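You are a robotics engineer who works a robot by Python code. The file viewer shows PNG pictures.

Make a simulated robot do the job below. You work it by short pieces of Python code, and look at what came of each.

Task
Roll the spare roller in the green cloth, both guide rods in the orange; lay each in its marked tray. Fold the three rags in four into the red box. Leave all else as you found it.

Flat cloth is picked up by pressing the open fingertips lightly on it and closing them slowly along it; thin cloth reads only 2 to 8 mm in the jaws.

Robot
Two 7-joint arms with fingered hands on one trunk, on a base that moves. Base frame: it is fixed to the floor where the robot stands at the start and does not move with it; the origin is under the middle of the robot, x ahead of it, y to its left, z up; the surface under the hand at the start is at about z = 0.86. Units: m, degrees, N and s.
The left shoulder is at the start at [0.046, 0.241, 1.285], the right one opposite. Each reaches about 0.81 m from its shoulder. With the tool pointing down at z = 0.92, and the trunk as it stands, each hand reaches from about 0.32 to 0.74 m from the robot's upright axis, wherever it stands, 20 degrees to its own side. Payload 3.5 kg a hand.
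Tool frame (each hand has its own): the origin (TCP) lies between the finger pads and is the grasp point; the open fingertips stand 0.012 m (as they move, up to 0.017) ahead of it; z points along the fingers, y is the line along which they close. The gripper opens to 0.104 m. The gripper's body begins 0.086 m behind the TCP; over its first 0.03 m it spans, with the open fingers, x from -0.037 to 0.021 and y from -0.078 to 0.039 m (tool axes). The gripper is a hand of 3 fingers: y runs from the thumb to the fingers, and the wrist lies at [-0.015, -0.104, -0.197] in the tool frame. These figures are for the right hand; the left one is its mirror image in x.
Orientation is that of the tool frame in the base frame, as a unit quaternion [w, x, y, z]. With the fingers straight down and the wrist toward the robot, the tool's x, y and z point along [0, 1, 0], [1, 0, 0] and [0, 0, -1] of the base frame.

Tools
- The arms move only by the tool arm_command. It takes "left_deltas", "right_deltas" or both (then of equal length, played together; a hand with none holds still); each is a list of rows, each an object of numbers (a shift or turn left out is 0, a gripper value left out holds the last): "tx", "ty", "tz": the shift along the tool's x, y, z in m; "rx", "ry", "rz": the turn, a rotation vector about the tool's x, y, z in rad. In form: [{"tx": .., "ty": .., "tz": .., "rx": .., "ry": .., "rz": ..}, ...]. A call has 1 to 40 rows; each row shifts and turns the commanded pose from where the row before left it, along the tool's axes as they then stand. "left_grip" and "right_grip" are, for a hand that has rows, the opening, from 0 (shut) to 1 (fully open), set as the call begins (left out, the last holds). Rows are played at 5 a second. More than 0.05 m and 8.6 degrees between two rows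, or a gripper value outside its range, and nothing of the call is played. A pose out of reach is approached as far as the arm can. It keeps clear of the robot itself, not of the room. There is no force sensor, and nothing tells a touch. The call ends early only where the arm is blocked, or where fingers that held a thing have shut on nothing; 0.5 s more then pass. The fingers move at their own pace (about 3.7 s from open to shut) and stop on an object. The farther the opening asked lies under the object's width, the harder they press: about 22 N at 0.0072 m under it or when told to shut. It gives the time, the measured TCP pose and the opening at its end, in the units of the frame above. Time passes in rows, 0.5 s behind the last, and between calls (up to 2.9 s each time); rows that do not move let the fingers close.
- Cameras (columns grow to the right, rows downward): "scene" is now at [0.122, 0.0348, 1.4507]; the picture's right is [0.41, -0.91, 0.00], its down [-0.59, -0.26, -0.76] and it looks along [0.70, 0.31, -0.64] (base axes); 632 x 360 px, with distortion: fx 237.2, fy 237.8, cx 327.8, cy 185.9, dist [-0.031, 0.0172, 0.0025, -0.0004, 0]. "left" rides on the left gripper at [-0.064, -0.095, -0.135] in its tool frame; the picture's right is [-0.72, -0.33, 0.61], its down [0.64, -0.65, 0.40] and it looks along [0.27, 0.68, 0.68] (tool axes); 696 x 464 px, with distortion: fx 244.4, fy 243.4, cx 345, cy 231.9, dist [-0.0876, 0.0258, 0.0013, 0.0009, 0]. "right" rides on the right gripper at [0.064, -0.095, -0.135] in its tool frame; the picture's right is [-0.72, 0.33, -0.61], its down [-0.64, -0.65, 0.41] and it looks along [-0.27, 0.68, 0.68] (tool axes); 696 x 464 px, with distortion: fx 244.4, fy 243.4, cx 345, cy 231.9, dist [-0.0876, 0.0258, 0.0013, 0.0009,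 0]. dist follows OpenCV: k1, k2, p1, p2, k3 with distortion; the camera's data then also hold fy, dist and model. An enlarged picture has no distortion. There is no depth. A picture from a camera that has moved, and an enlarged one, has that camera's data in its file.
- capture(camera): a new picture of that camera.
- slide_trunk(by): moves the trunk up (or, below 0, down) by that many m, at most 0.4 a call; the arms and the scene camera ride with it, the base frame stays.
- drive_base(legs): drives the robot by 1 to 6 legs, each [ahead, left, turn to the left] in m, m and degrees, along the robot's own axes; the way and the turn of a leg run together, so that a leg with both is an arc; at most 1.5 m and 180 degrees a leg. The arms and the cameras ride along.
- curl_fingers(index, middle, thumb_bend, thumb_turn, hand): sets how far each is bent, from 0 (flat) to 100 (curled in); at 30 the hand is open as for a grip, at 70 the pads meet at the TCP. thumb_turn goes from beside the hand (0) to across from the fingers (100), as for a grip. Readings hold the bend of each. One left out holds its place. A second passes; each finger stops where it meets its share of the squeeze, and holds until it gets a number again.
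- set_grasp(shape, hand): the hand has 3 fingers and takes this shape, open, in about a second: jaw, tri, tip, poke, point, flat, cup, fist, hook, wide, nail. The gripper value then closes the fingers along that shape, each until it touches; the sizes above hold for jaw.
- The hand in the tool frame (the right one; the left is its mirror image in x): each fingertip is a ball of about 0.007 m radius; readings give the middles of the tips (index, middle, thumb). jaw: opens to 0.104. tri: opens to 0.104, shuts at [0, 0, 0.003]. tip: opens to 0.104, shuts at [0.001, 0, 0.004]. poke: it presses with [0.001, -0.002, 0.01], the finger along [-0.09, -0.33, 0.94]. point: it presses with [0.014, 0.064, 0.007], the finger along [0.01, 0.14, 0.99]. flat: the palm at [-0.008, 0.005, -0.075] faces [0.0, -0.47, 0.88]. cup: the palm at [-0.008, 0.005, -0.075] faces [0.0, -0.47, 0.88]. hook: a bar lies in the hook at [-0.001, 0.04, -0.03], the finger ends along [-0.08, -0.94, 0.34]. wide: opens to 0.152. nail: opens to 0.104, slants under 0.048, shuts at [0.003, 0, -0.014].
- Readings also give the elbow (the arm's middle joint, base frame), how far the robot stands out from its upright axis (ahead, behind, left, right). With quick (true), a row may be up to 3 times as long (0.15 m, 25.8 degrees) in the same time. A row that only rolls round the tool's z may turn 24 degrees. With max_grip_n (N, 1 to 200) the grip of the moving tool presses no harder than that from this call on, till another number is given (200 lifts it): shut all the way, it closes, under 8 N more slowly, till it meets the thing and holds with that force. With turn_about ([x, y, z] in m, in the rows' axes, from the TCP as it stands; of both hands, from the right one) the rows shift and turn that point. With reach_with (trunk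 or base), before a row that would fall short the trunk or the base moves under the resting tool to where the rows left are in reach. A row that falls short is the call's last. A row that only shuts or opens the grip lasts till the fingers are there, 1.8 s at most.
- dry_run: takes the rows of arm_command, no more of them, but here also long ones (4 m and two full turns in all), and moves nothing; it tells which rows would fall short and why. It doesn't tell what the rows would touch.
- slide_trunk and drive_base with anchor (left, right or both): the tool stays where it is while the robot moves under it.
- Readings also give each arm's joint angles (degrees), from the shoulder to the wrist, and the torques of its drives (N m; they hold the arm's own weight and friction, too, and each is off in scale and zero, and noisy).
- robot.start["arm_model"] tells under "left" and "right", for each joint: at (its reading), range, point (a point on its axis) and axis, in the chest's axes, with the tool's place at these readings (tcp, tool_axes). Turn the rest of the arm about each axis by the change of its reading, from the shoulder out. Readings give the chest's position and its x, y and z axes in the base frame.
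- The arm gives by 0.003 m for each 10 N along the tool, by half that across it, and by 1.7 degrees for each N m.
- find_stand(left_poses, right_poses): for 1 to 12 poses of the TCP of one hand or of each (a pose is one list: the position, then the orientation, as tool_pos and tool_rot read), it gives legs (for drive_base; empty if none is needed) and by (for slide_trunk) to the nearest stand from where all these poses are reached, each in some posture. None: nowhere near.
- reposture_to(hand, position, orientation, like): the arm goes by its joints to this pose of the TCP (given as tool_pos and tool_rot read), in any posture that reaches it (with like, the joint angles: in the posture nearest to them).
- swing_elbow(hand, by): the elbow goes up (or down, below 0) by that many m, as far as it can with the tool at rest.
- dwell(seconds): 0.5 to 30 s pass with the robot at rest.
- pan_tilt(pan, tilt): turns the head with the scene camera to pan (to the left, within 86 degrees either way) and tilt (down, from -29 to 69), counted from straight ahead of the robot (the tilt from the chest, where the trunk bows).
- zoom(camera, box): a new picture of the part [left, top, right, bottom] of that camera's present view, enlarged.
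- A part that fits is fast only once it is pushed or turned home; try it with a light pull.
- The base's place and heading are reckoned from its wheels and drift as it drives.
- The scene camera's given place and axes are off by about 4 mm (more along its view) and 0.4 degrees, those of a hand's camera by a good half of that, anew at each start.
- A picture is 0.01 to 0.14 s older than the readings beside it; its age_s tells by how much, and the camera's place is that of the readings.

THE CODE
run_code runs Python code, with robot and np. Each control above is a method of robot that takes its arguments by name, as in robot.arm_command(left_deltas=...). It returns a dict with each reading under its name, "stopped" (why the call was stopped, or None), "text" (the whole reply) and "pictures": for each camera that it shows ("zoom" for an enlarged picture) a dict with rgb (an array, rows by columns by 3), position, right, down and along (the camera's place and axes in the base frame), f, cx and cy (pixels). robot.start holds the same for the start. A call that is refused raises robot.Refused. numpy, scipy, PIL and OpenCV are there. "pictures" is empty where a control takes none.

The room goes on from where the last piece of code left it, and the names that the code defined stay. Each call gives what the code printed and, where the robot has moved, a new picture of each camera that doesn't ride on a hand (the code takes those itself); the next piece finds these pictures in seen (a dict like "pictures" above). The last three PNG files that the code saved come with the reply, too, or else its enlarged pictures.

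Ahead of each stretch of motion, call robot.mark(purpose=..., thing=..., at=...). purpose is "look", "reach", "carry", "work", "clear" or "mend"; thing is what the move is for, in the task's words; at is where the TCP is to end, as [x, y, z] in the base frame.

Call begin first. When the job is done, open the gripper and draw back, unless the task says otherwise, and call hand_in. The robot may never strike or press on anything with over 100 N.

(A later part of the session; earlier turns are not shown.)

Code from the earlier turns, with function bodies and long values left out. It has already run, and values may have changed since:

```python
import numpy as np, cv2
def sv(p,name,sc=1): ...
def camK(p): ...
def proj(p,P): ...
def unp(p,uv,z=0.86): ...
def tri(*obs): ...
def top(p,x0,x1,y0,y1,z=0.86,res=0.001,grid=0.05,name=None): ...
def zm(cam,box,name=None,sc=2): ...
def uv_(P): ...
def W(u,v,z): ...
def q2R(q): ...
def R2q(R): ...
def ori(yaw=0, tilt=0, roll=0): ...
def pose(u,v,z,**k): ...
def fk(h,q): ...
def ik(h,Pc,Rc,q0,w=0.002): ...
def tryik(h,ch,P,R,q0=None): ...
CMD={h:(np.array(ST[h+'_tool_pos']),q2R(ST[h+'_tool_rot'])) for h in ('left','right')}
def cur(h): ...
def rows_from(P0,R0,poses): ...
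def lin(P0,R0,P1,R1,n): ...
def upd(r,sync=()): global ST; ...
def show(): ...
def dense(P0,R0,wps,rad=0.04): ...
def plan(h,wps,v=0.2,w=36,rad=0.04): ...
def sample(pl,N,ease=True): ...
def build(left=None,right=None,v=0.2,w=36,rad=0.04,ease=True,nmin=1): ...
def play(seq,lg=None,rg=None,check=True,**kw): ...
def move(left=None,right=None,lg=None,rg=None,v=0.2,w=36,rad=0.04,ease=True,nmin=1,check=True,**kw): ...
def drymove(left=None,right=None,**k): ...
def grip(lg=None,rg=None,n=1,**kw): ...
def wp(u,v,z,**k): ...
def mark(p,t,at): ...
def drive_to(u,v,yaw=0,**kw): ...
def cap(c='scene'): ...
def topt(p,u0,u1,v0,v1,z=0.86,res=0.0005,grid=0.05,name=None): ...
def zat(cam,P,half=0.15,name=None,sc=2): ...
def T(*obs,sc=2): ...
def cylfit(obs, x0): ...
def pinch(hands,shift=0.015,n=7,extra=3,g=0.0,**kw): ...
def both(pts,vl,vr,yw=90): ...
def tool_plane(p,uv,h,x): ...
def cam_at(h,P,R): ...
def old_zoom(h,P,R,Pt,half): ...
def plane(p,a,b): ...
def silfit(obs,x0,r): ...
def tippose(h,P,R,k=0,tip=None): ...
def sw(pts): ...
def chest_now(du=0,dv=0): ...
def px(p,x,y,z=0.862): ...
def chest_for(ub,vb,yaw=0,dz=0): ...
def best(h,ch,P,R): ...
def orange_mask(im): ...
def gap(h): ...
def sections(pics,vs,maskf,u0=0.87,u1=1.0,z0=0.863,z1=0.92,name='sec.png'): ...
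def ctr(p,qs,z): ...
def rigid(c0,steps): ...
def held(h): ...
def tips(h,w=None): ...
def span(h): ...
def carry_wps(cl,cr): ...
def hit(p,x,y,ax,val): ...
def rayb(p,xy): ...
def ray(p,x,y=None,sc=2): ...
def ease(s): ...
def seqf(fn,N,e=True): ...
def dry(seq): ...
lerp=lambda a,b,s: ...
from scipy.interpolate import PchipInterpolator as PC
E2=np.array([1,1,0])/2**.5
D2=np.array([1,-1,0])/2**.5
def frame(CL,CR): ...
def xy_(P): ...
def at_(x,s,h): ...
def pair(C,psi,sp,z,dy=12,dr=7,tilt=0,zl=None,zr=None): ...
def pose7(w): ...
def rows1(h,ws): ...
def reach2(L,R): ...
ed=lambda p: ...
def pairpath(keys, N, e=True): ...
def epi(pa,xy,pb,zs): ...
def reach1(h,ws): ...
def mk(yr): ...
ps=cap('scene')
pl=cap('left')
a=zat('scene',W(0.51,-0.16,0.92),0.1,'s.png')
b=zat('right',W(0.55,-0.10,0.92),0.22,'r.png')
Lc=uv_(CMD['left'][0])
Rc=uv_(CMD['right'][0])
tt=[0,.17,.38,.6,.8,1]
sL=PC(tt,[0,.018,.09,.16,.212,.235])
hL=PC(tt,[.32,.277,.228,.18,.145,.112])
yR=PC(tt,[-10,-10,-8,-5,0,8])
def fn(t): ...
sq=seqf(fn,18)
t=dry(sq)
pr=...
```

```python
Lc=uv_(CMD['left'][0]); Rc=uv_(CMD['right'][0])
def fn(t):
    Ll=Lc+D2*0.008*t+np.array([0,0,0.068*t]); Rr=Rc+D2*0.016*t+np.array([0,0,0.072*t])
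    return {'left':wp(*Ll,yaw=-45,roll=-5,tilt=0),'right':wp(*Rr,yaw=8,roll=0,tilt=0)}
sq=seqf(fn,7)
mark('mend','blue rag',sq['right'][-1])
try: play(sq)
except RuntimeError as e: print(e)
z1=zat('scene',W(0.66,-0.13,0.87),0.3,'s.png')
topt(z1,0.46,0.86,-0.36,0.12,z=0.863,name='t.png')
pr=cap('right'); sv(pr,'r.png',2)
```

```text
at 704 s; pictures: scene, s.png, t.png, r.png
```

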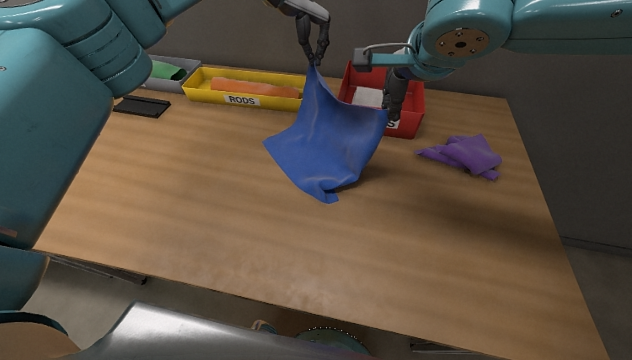

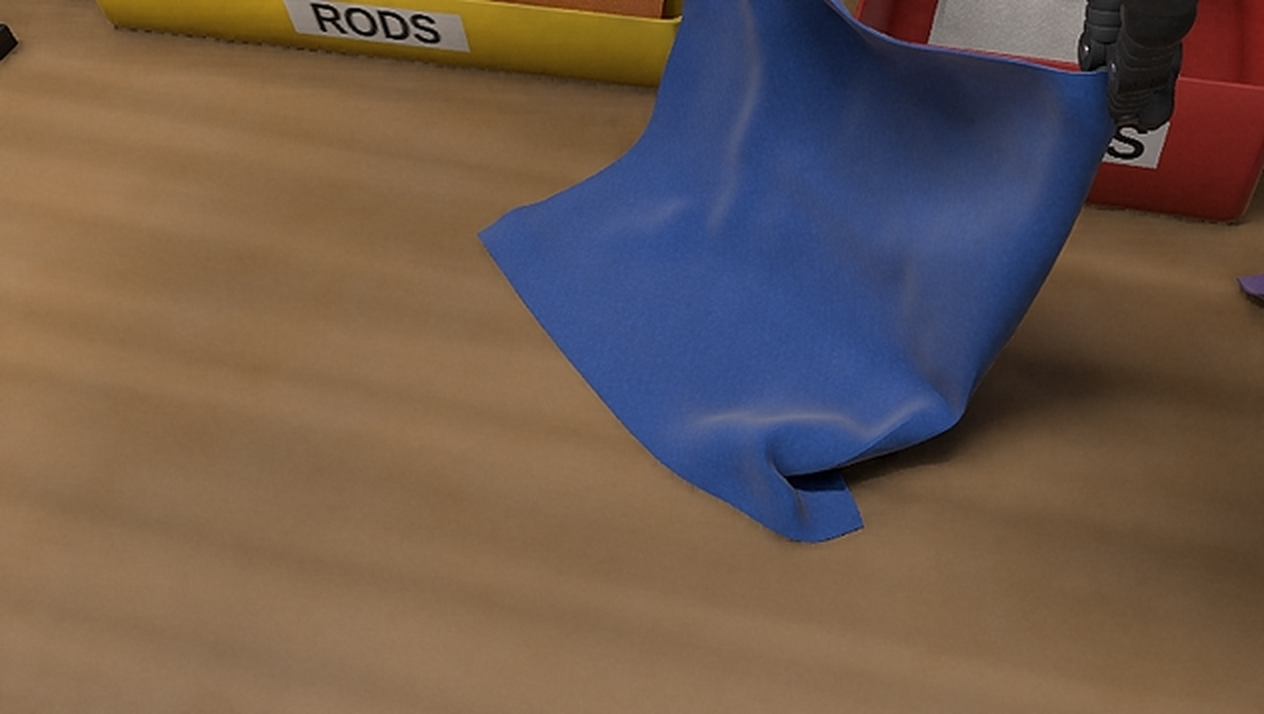

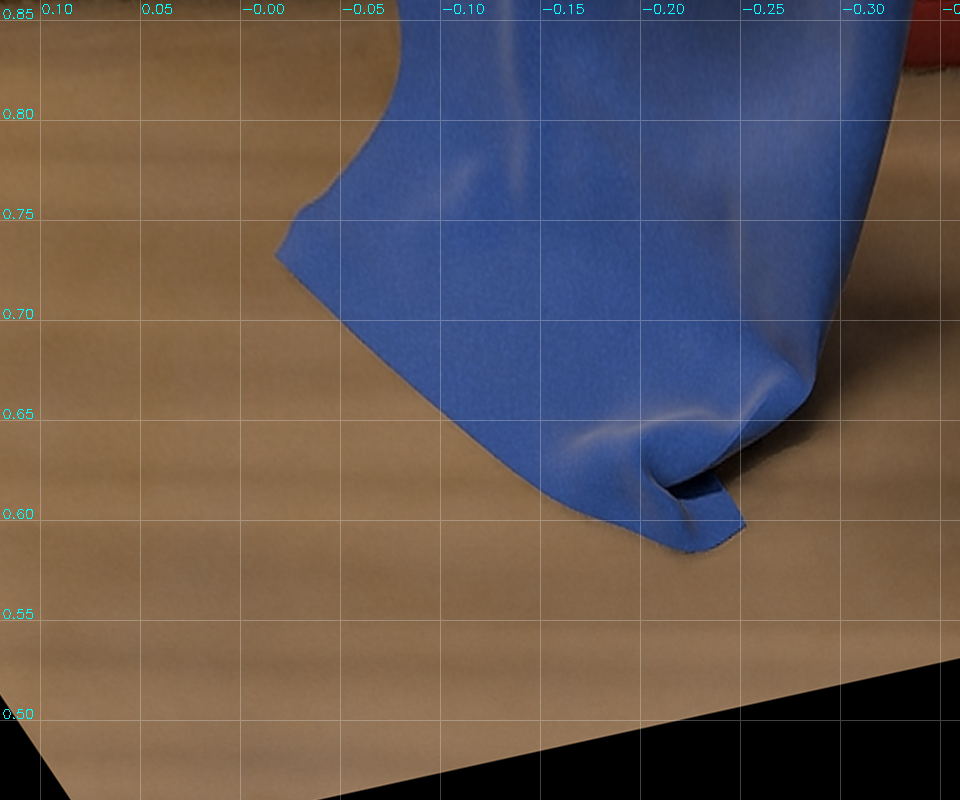

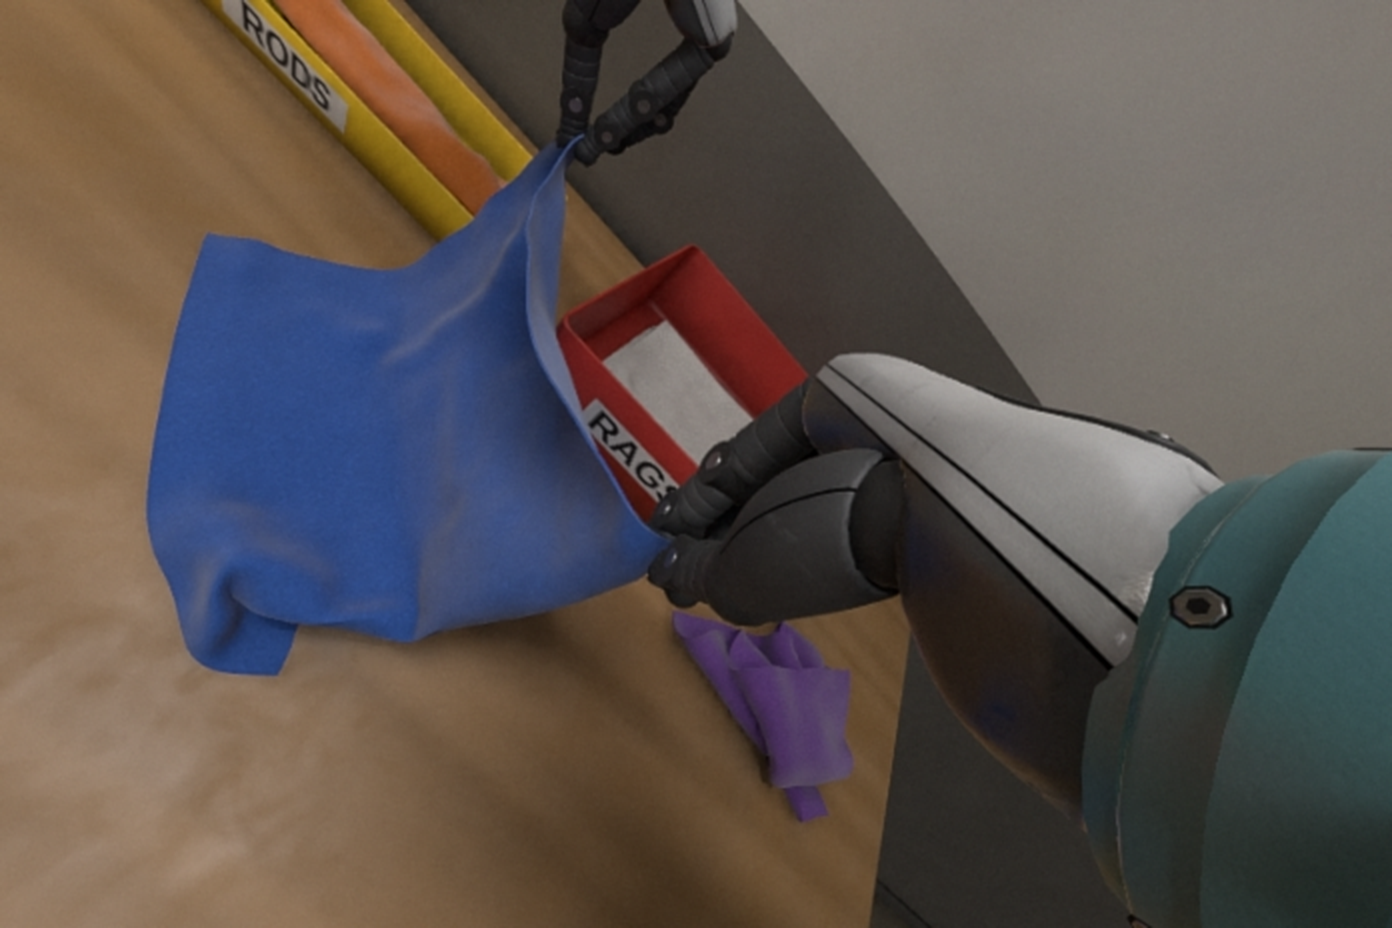

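```python
Lc=uv_(CMD['left'][0]); Rc=uv_(CMD['right'][0])
L0=np.array([0.6726,0.0196,0])+E2*0.008; R0=np.array([0.505,-0.148,0])
s0L=(Lc-L0)@D2; s0R=(Rc-R0)@D2; print(s0L,s0R,Lc[2],Rc[2])
fL=PC([0,.4,.7,1],[[s0L,Lc[2]],[.205,1.15],[.10,1.175],[-.005,1.165]]); fR=PC([0,.4,.7,1],[[s0R,Rc[2]],[.207,1.152],[.10,1.178],[-.005,1.168]])
def fn(t):
    a=fL(t); b=fR(t); Ll=L0+D2*a[0]; Ll[2]=a[1]; Rr=R0+D2*b[0]; Rr[2]=b[1]
    return {'left':wp(*Ll,yaw=-45,roll=-5,tilt=0),'right':wp(*Rr,yaw=8-20*t,roll=0,tilt=0)}
sq=seqf(fn,17)
t=dry(sq); print(t)
if 'short' not in t:
    mark('mend','blue rag',sq['right'][-1])
    try: play(sq)
    except RuntimeError as e: print(e)
    a=zat('scene',W(0.51,-0.16,0.92),0.15,'s.png'); b=zat('right',W(0.55,-0.10,0.92),0.22,'r.png'); c=zat('left',W(0.6,-0.06,0.92),0.22,'l.png')
```

```text
0.24303260069381635 0.25102290732122434 1.036 1.044
every row is in reach
left fingertips at the last pose, as now bent (base frame): [[0.667, -0.082, 1.162], [0.678, -0.074, 1.161], [0.668, -0.071, 1.161]]
right fingertips at the last pose, as now bent (base frame): [[0.479, -0.214, 1.164], [0.468, -0.229, 1.165], [0.474, -0.221, 1.167]]
at 713 s; pictures: scene, s.png, r.png, l.png
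```

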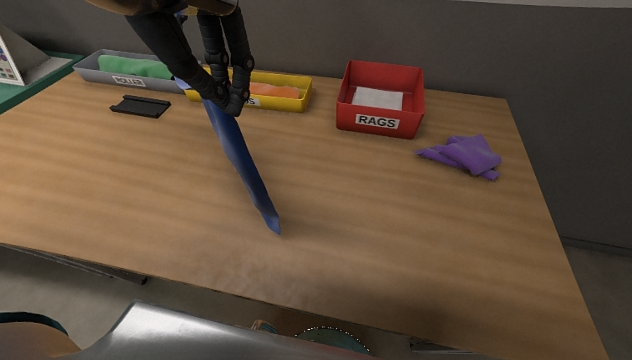

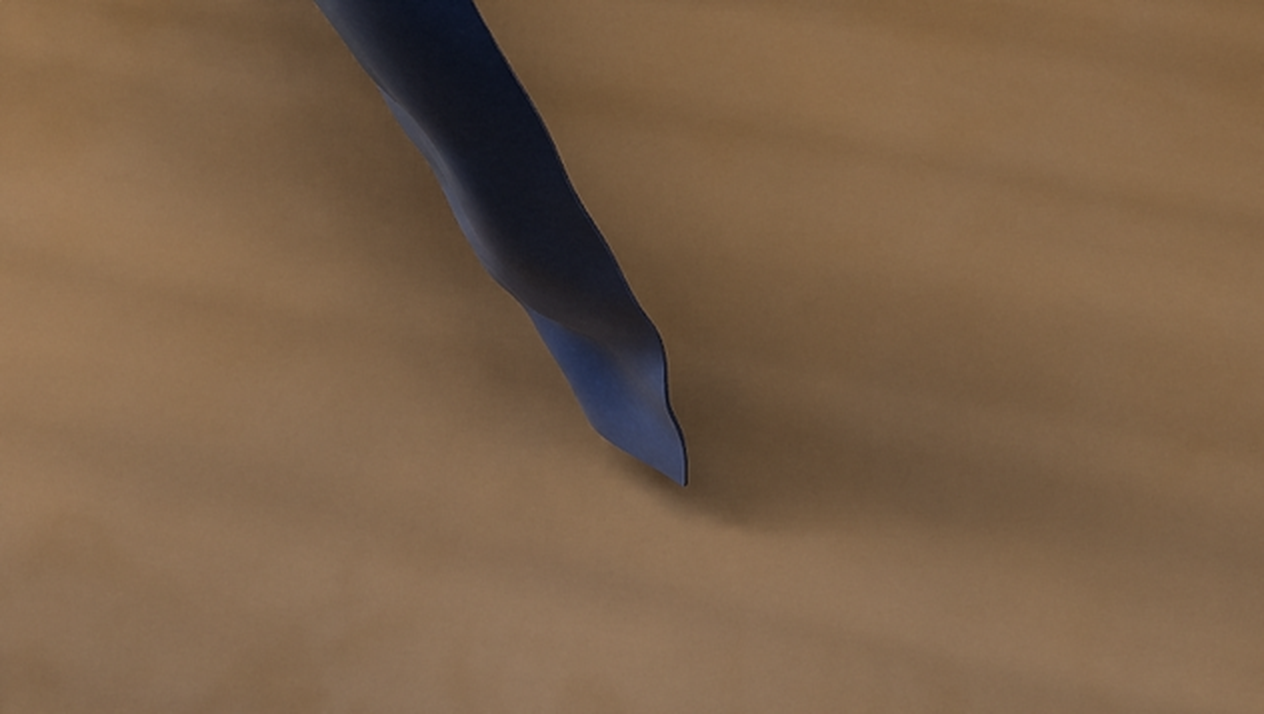

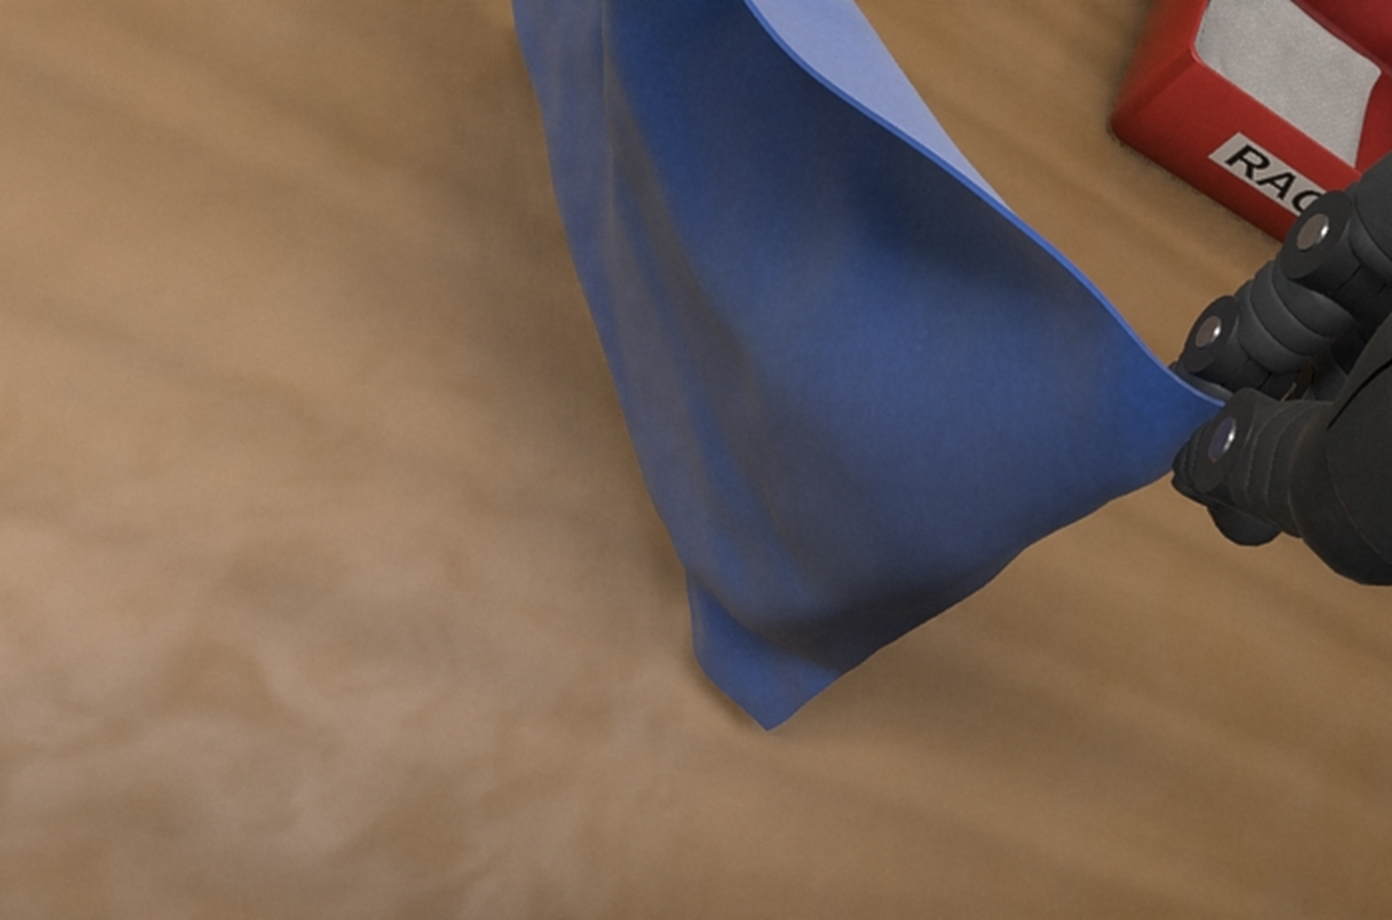

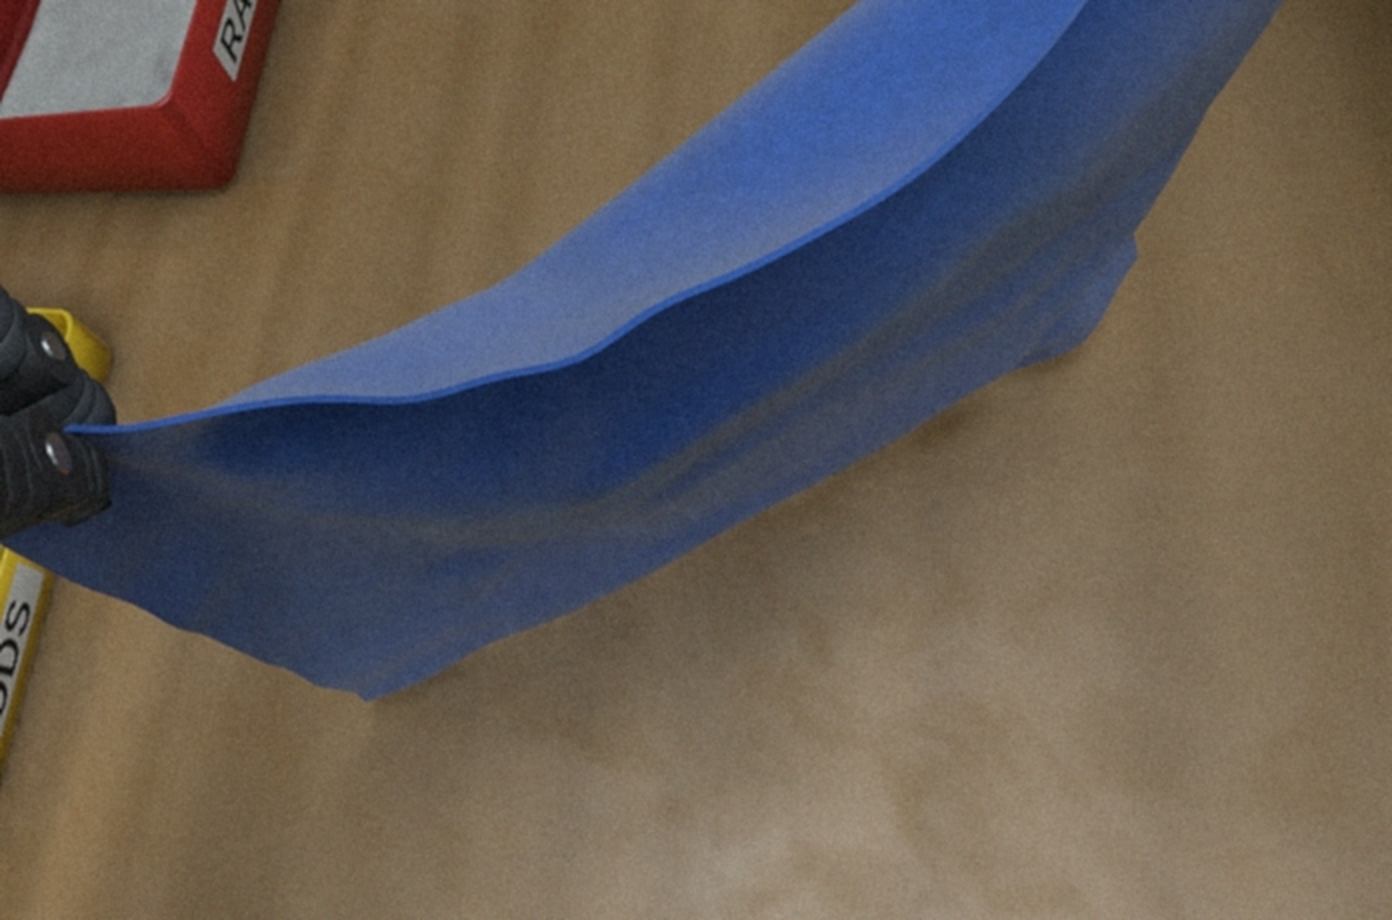

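```python
T((a,(685,486)),(b,(768,730)))
tt=[0,.14,.3,.5,.7,.86,1]
f=PC(tt,[[-.005,.305],[.022,.276],[.065,.262],[.125,.23],[.18,.185],[.213,.145],[.228,.112]])
def fn(t):
    s,h=f(t); Ll=L0+D2*s+E2*0.003*min(1,3*t); Ll[2]=0.86+h; Rr=R0+D2*s; Rr[2]=0.863+h
    return {'left':wp(*Ll,yaw=-45,roll=-5,tilt=0),'right':wp(*Rr,yaw=-12+20*t**2,roll=0,tilt=0)}
sq=seqf(fn,20)
t=dry(sq); print(t)
if 'short' not in t:
    mark('work','blue rag',sq['left'][-1])
    try: play(sq)
    except RuntimeError as e: print(e)
    show(); print(held('left'),held('right'))
    z1=zat('scene',W(0.66,-0.13,0.87),0.3,'s.png')
    topt(z1,0.46,0.86,-0.36,0.12,z=0.863,name='t.png')
    pr=cap('right'); sv(pr,'r.png',2)
```

```text
[ 0.4888 -0.1649  0.877 ] [0.01, 0.01]
every row is in reach
left fingertips at the last pose, as now bent (base frame): [[0.807, -0.269, 0.969], [0.818, -0.26, 0.968], [0.808, -0.258, 0.969]]
right fingertips at the last pose, as now bent (base frame): [[0.614, -0.401, 0.971], [0.608, -0.419, 0.972], [0.61, -0.409, 0.974]]
left uvz [ 0.8428 -0.1339  0.9731] cmd-meas [-0.0012  0.0001 -0.0011] dang 0.1 open 0.0 jaw q [97, 27, -85, 51, 105, -60, -25] elb [0.53 0.05 1.16]
right uvz [ 0.6658 -0.3093  0.9753] cmd-meas [ 0.0004  0.0001 -0.0003] dang 0.3 open 0.0 jaw q [117, 17, -108, 110, 63, -72, 93] elb [ 0.53 -0.61  1.25]
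base [ 0.1687 -0.3048] -8.7 chest z 1.1702 t 717.7
(0.0095, 0.0077, 0.0084) (0.0084, 0.0027, -0.0022)
at 719 s; pictures: scene, s.png, t.png, r.png
```

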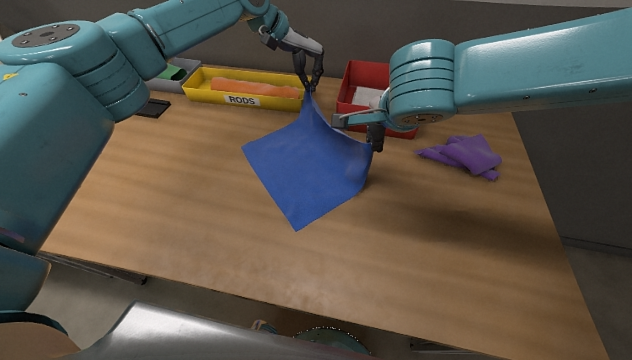

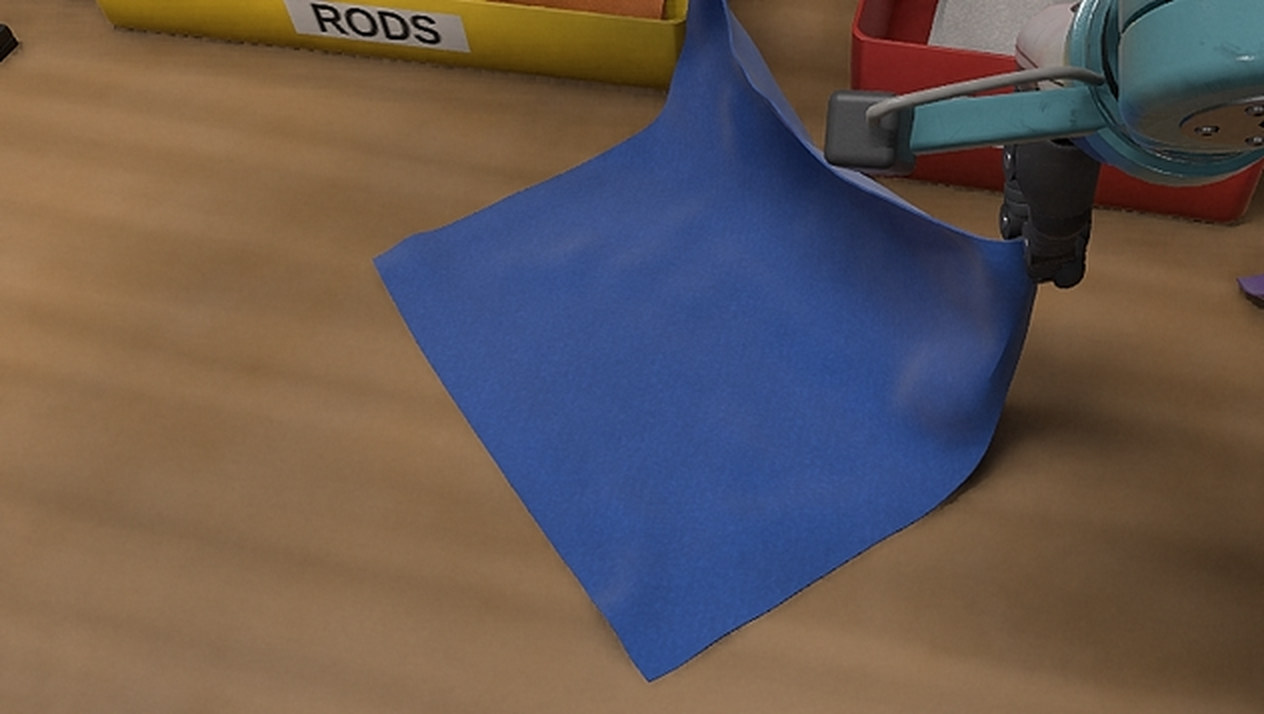

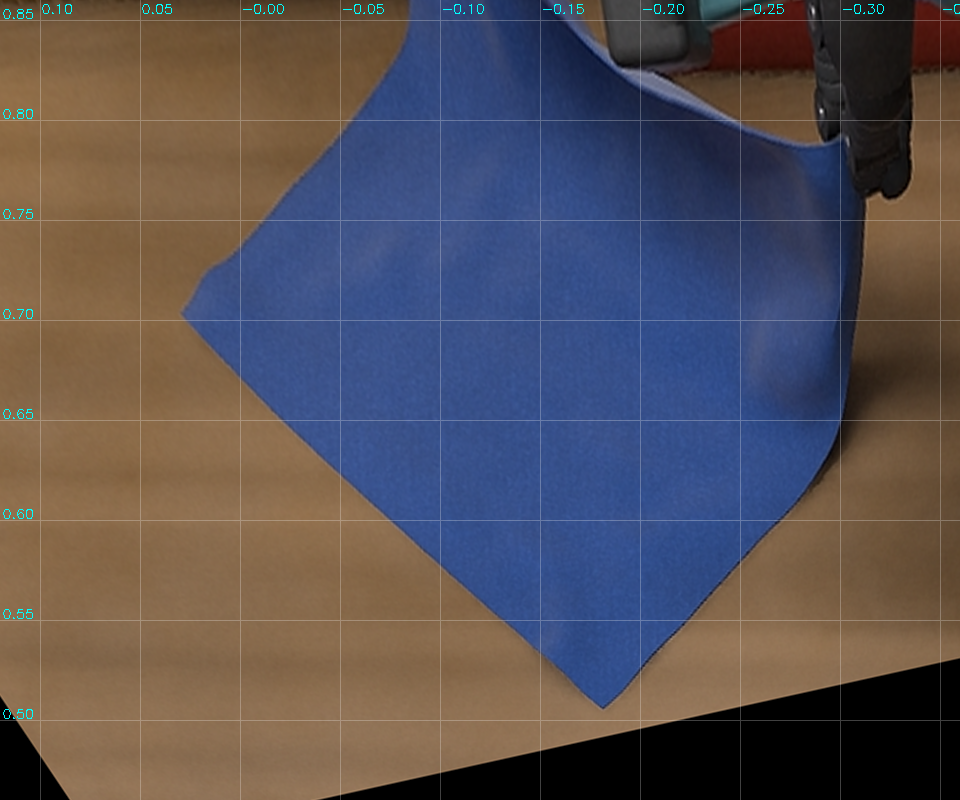

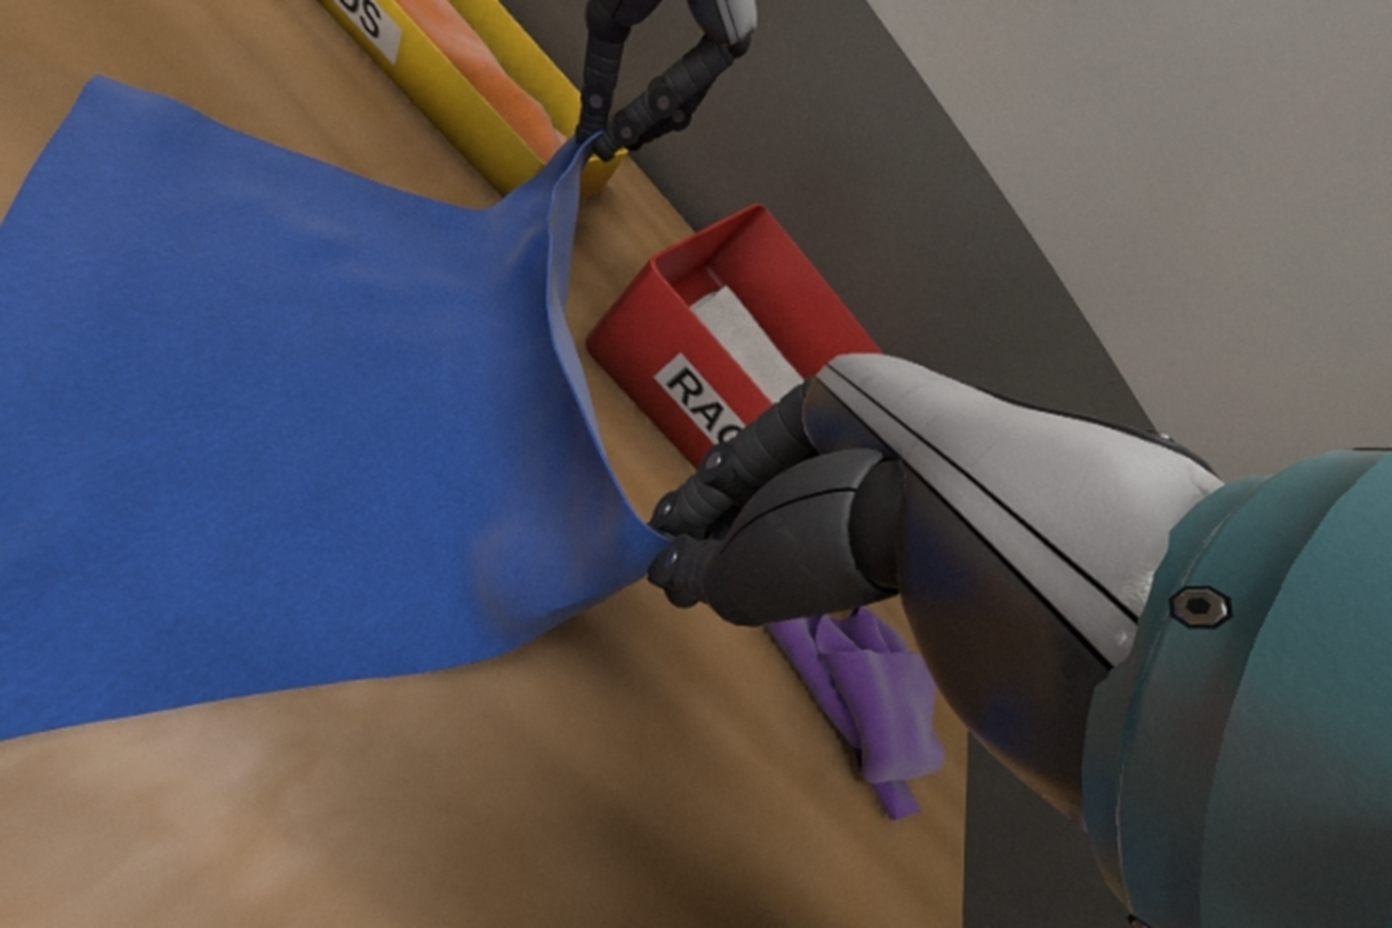

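```python
CL,e_,d_=frame((0.703,0.029),(0.506,-0.181)); print(e_,d_)
Lc=uv_(CMD['left'][0]); Rc=uv_(CMD['right'][0]); (xl,sl),(xr,sr)=xy_(Lc),xy_(Rc); print(xl,sl,xr,sr)
tt=[0,.33,.62,.85,1]
fL=PC(tt,[[xl,sl,.112],[.023,.148,.115],[.023,.078,.09],[.023,.032,.05],[.023,.012,.021]])
fR=PC(tt,[[xr,sr,.115],[.274,.146,.118],[.275,.075,.092],[.276,.029,.051],[.276,.010,.022]])
def mk(yw,rl,tl=0):
    def fn(t):
        return {'left':wp(*at_(*fL(t)),yaw=-45+2*t,roll=-5+5*t,tilt=25*t),'right':wp(*at_(*fR(t)),yaw=8+(yw-8)*t,roll=rl*t**1.3,tilt=tl*t)}
    return seqf(fn,18)
for a in ((85,-25),(75,-20),(65,-15),(55,-10)):
    print(a,dry(mk(*a)).split('\n')[0][:160])
```

```text
[0.68417214 0.72932056 0.        ] [ 0.72932056 -0.68417214  0.        ]
0.023907127928284224 0.21246705446779432 0.2718337479809833 0.20454802237765893
(85, -25) every row is in reach
(75, -20) every row is in reach
(65, -15) every row is in reach
(55, -10) every row is in reach
at 723 s; pictures: scene
```

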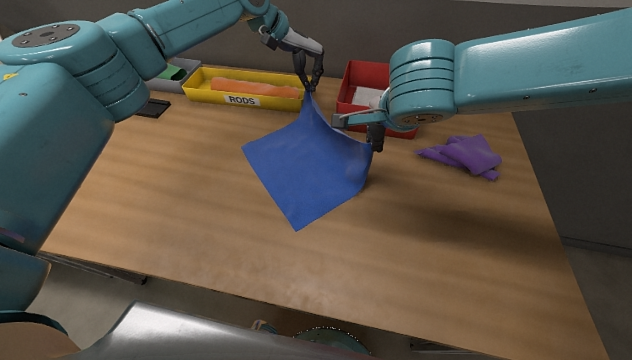

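```python
best=None
for a in ((20,0),(30,-5),(40,-10),(50,-15),(65,-15)):
    t=dry(mk(*a)); print(a,t.split('\n')[0][:120])
    if 'short' not in t and best is None: best=a
best=(max(best[0],35),min(best[1],-8)) if 'short' not in dry(mk(max(best[0],35),min(best[1],-8))) else best
print(best); sq=mk(*best)
mark('work','blue rag',sq['left'][-1])
try: play(sq)
except RuntimeError as e: print(e)
show(); print(held('left'),held('right'))
z1=zat('scene',W(0.64,-0.11,0.87),0.25,'s.png')
zr=zat('right',cur('right')[0],0.12,'r.png'); zl=zat('left',cur('left')[0],0.15,'l.png')
```

```text
(20, 0) every row is in reach
(30, -5) every row is in reach
(40, -10) every row is in reach
(50, -15) every row is in reach
(65, -15) every row is in reach
(35, -8)
left uvz [0.6973 0.0046 0.8817] cmd-meas [-0.0013 -0.0006 -0.0007] dang 0.5 open 0.0 jaw q [61, 76, -74, 100, 133, -19, -64] elb [0.33 0.22 1.11]
right uvz [ 0.521  -0.1786  0.882 ] cmd-meas [ 0.0005 -0.0005  0.    ] dang 0.2 open 0.0 jaw q [93, -7, -103, 111, 42, -86, 87] elb [ 0.54 -0.48  1.13]
base [ 0.1687 -0.3048] -8.7 chest z 1.1708 t 730.1
(0.01, 0.0074, 0.0078) (0.0084, 0.0027, -0.0022)
at 730 s; pictures: scene, s.png, r.png, l.png
```

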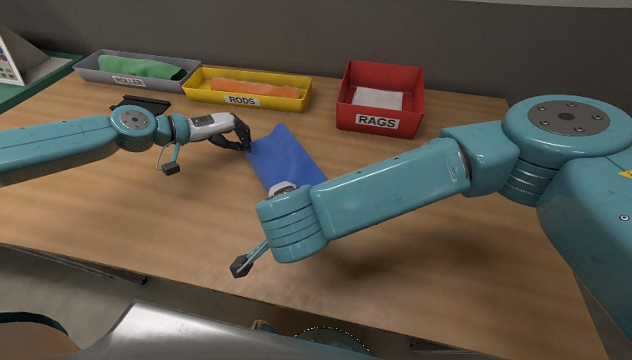

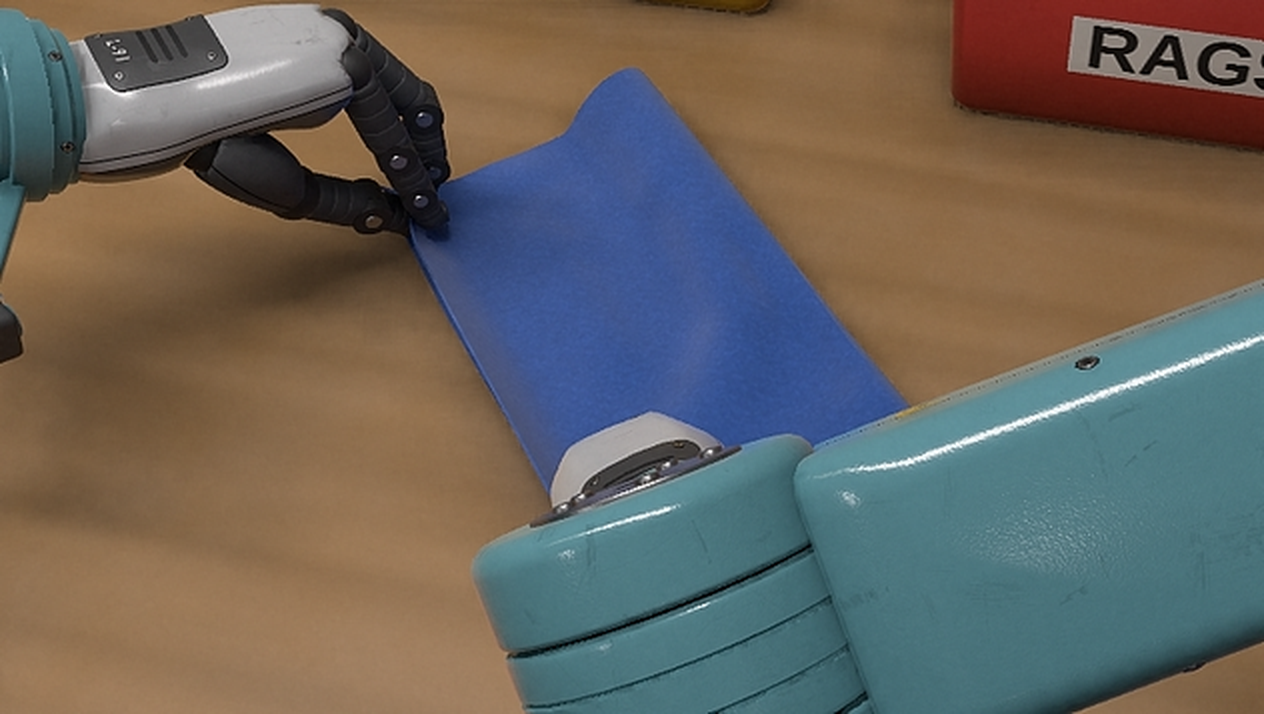

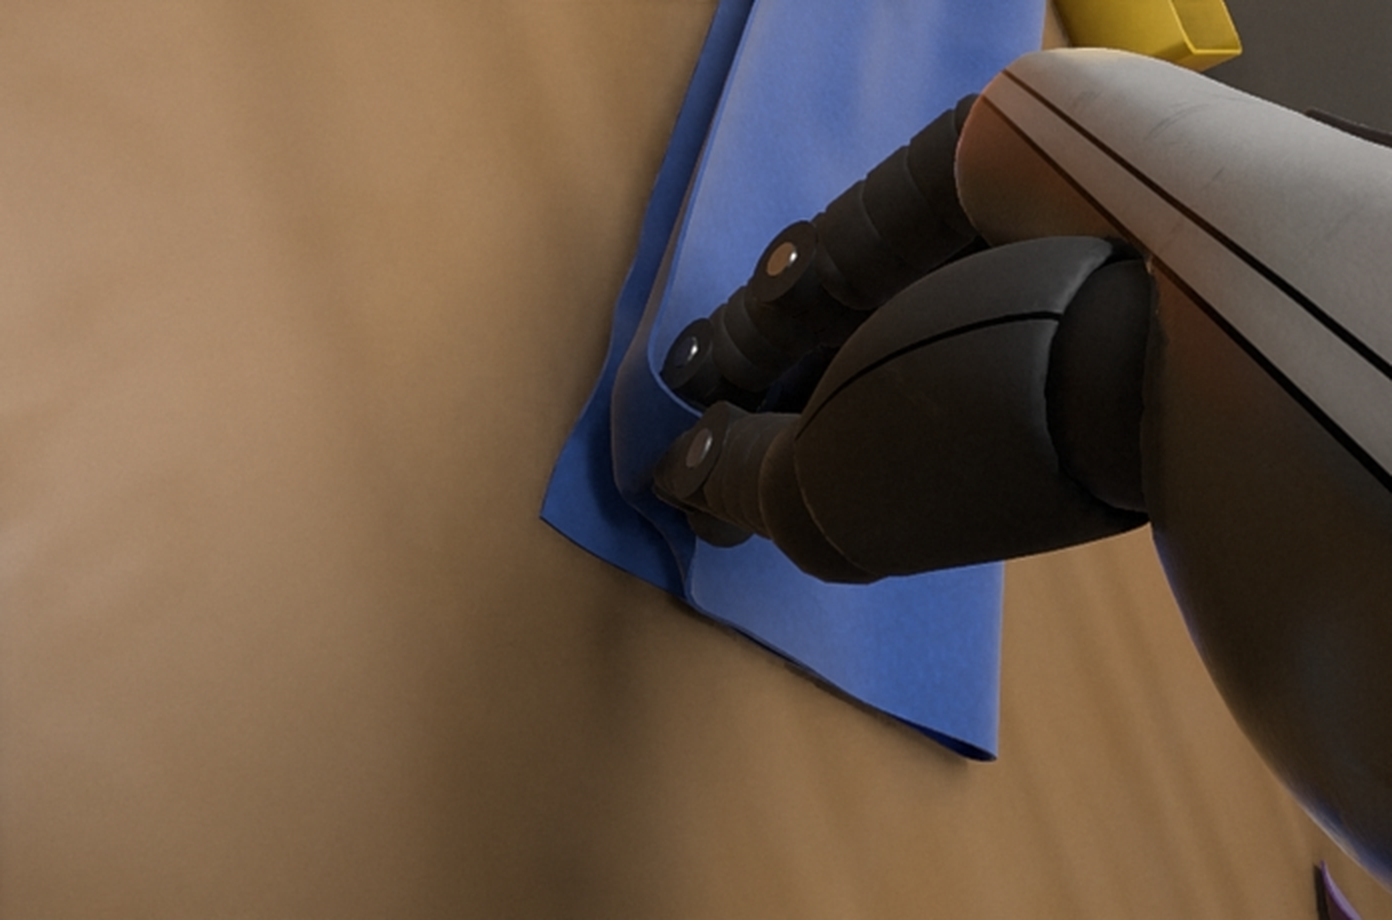

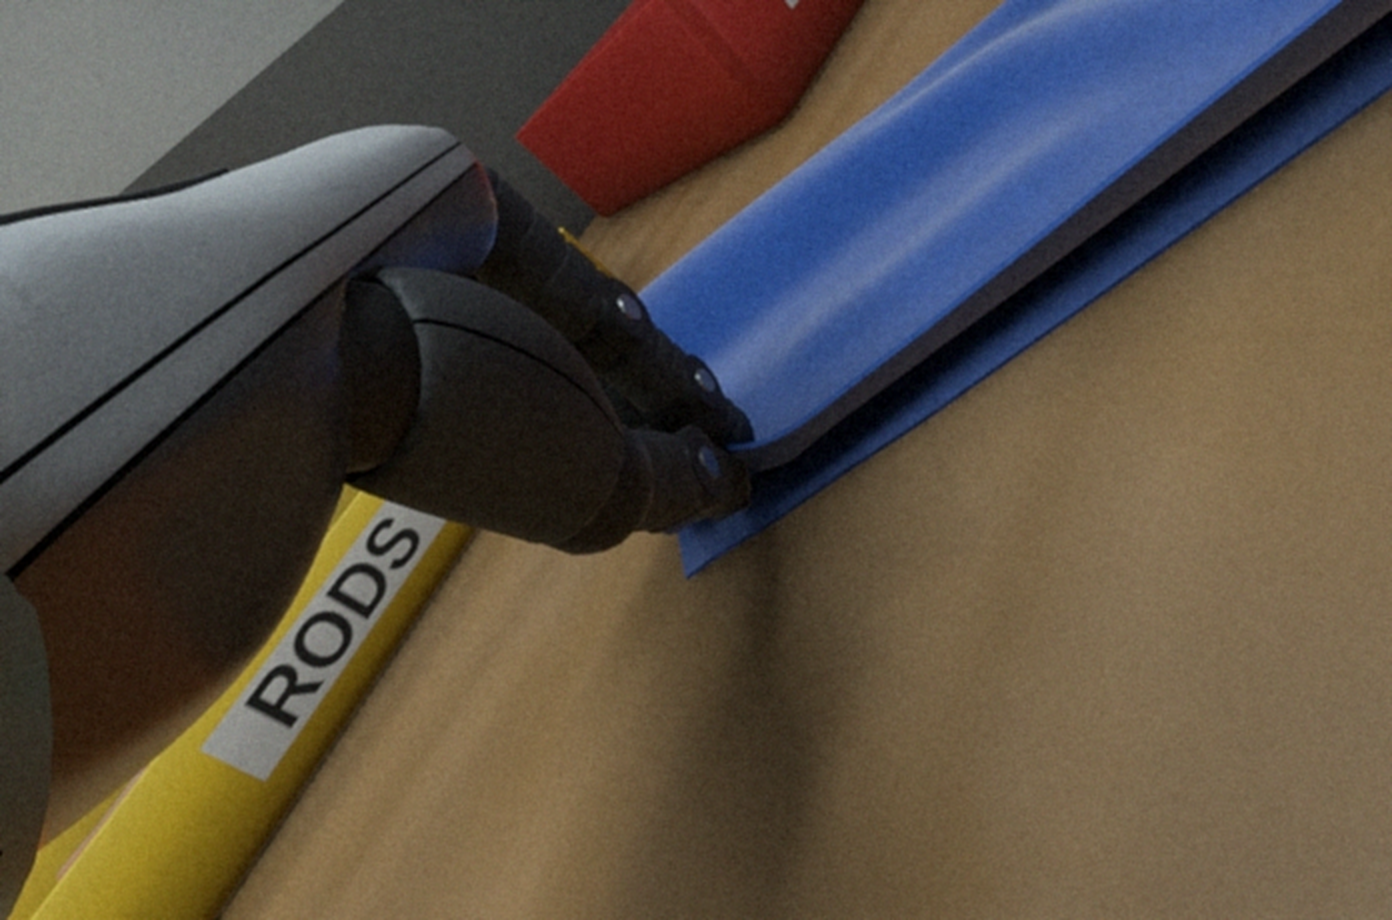

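```python
L1=wp(*at_(.023,.010,.022),yaw=-43,tilt=25); R1=wp(*at_(.277,.009,.023),yaw=35,roll=-8)
mark('clear','blue rag',R1)
move(left=[L1],right=[R1],lg=0.3,rg=0.4,nmin=7,ease=False)
zr0=zat('right',cur('right')[0],0.12,'r0.png')
Rc=uv_(CMD['right'][0])
Ra=wp(Rc[0]-0.008,Rc[1]-0.003,Rc[2]+0.03,yaw=40,roll=-6); Rd=wp(0.58,-0.30,1.0,yaw=65,roll=0)
La=wp(*at_(.023,-.008,.045),yaw=-40,tilt=22); Ld=wp(0.62,0.04,1.0,yaw=-5,tilt=3)
print(drymove(left=[La,Ld],right=[Ra,Rd],v=0.12,rad=0.015))
move(left=[La,Ld],right=[Ra,Rd],v=0.12,rad=0.015,lg=0.48,rg=0.48)
z1=zat('scene',W(0.64,-0.12,0.87),0.27,'s.png')
topt(z1,0.46,0.86,-0.36,0.12,z=0.866,name='t.png')
```

```text
every row is in reach
left fingertips at the last pose, as now bent (base frame): [[0.641, -0.069, 0.998], [0.645, -0.053, 0.998], [0.597, -0.052, 0.996]]
right fingertips at the last pose, as now bent (base frame): [[0.536, -0.36, 0.997], [0.55, -0.369, 0.997], [0.509, -0.41, 0.998]]
at 736 s; pictures: scene, r0.png, s.png, t.png
```

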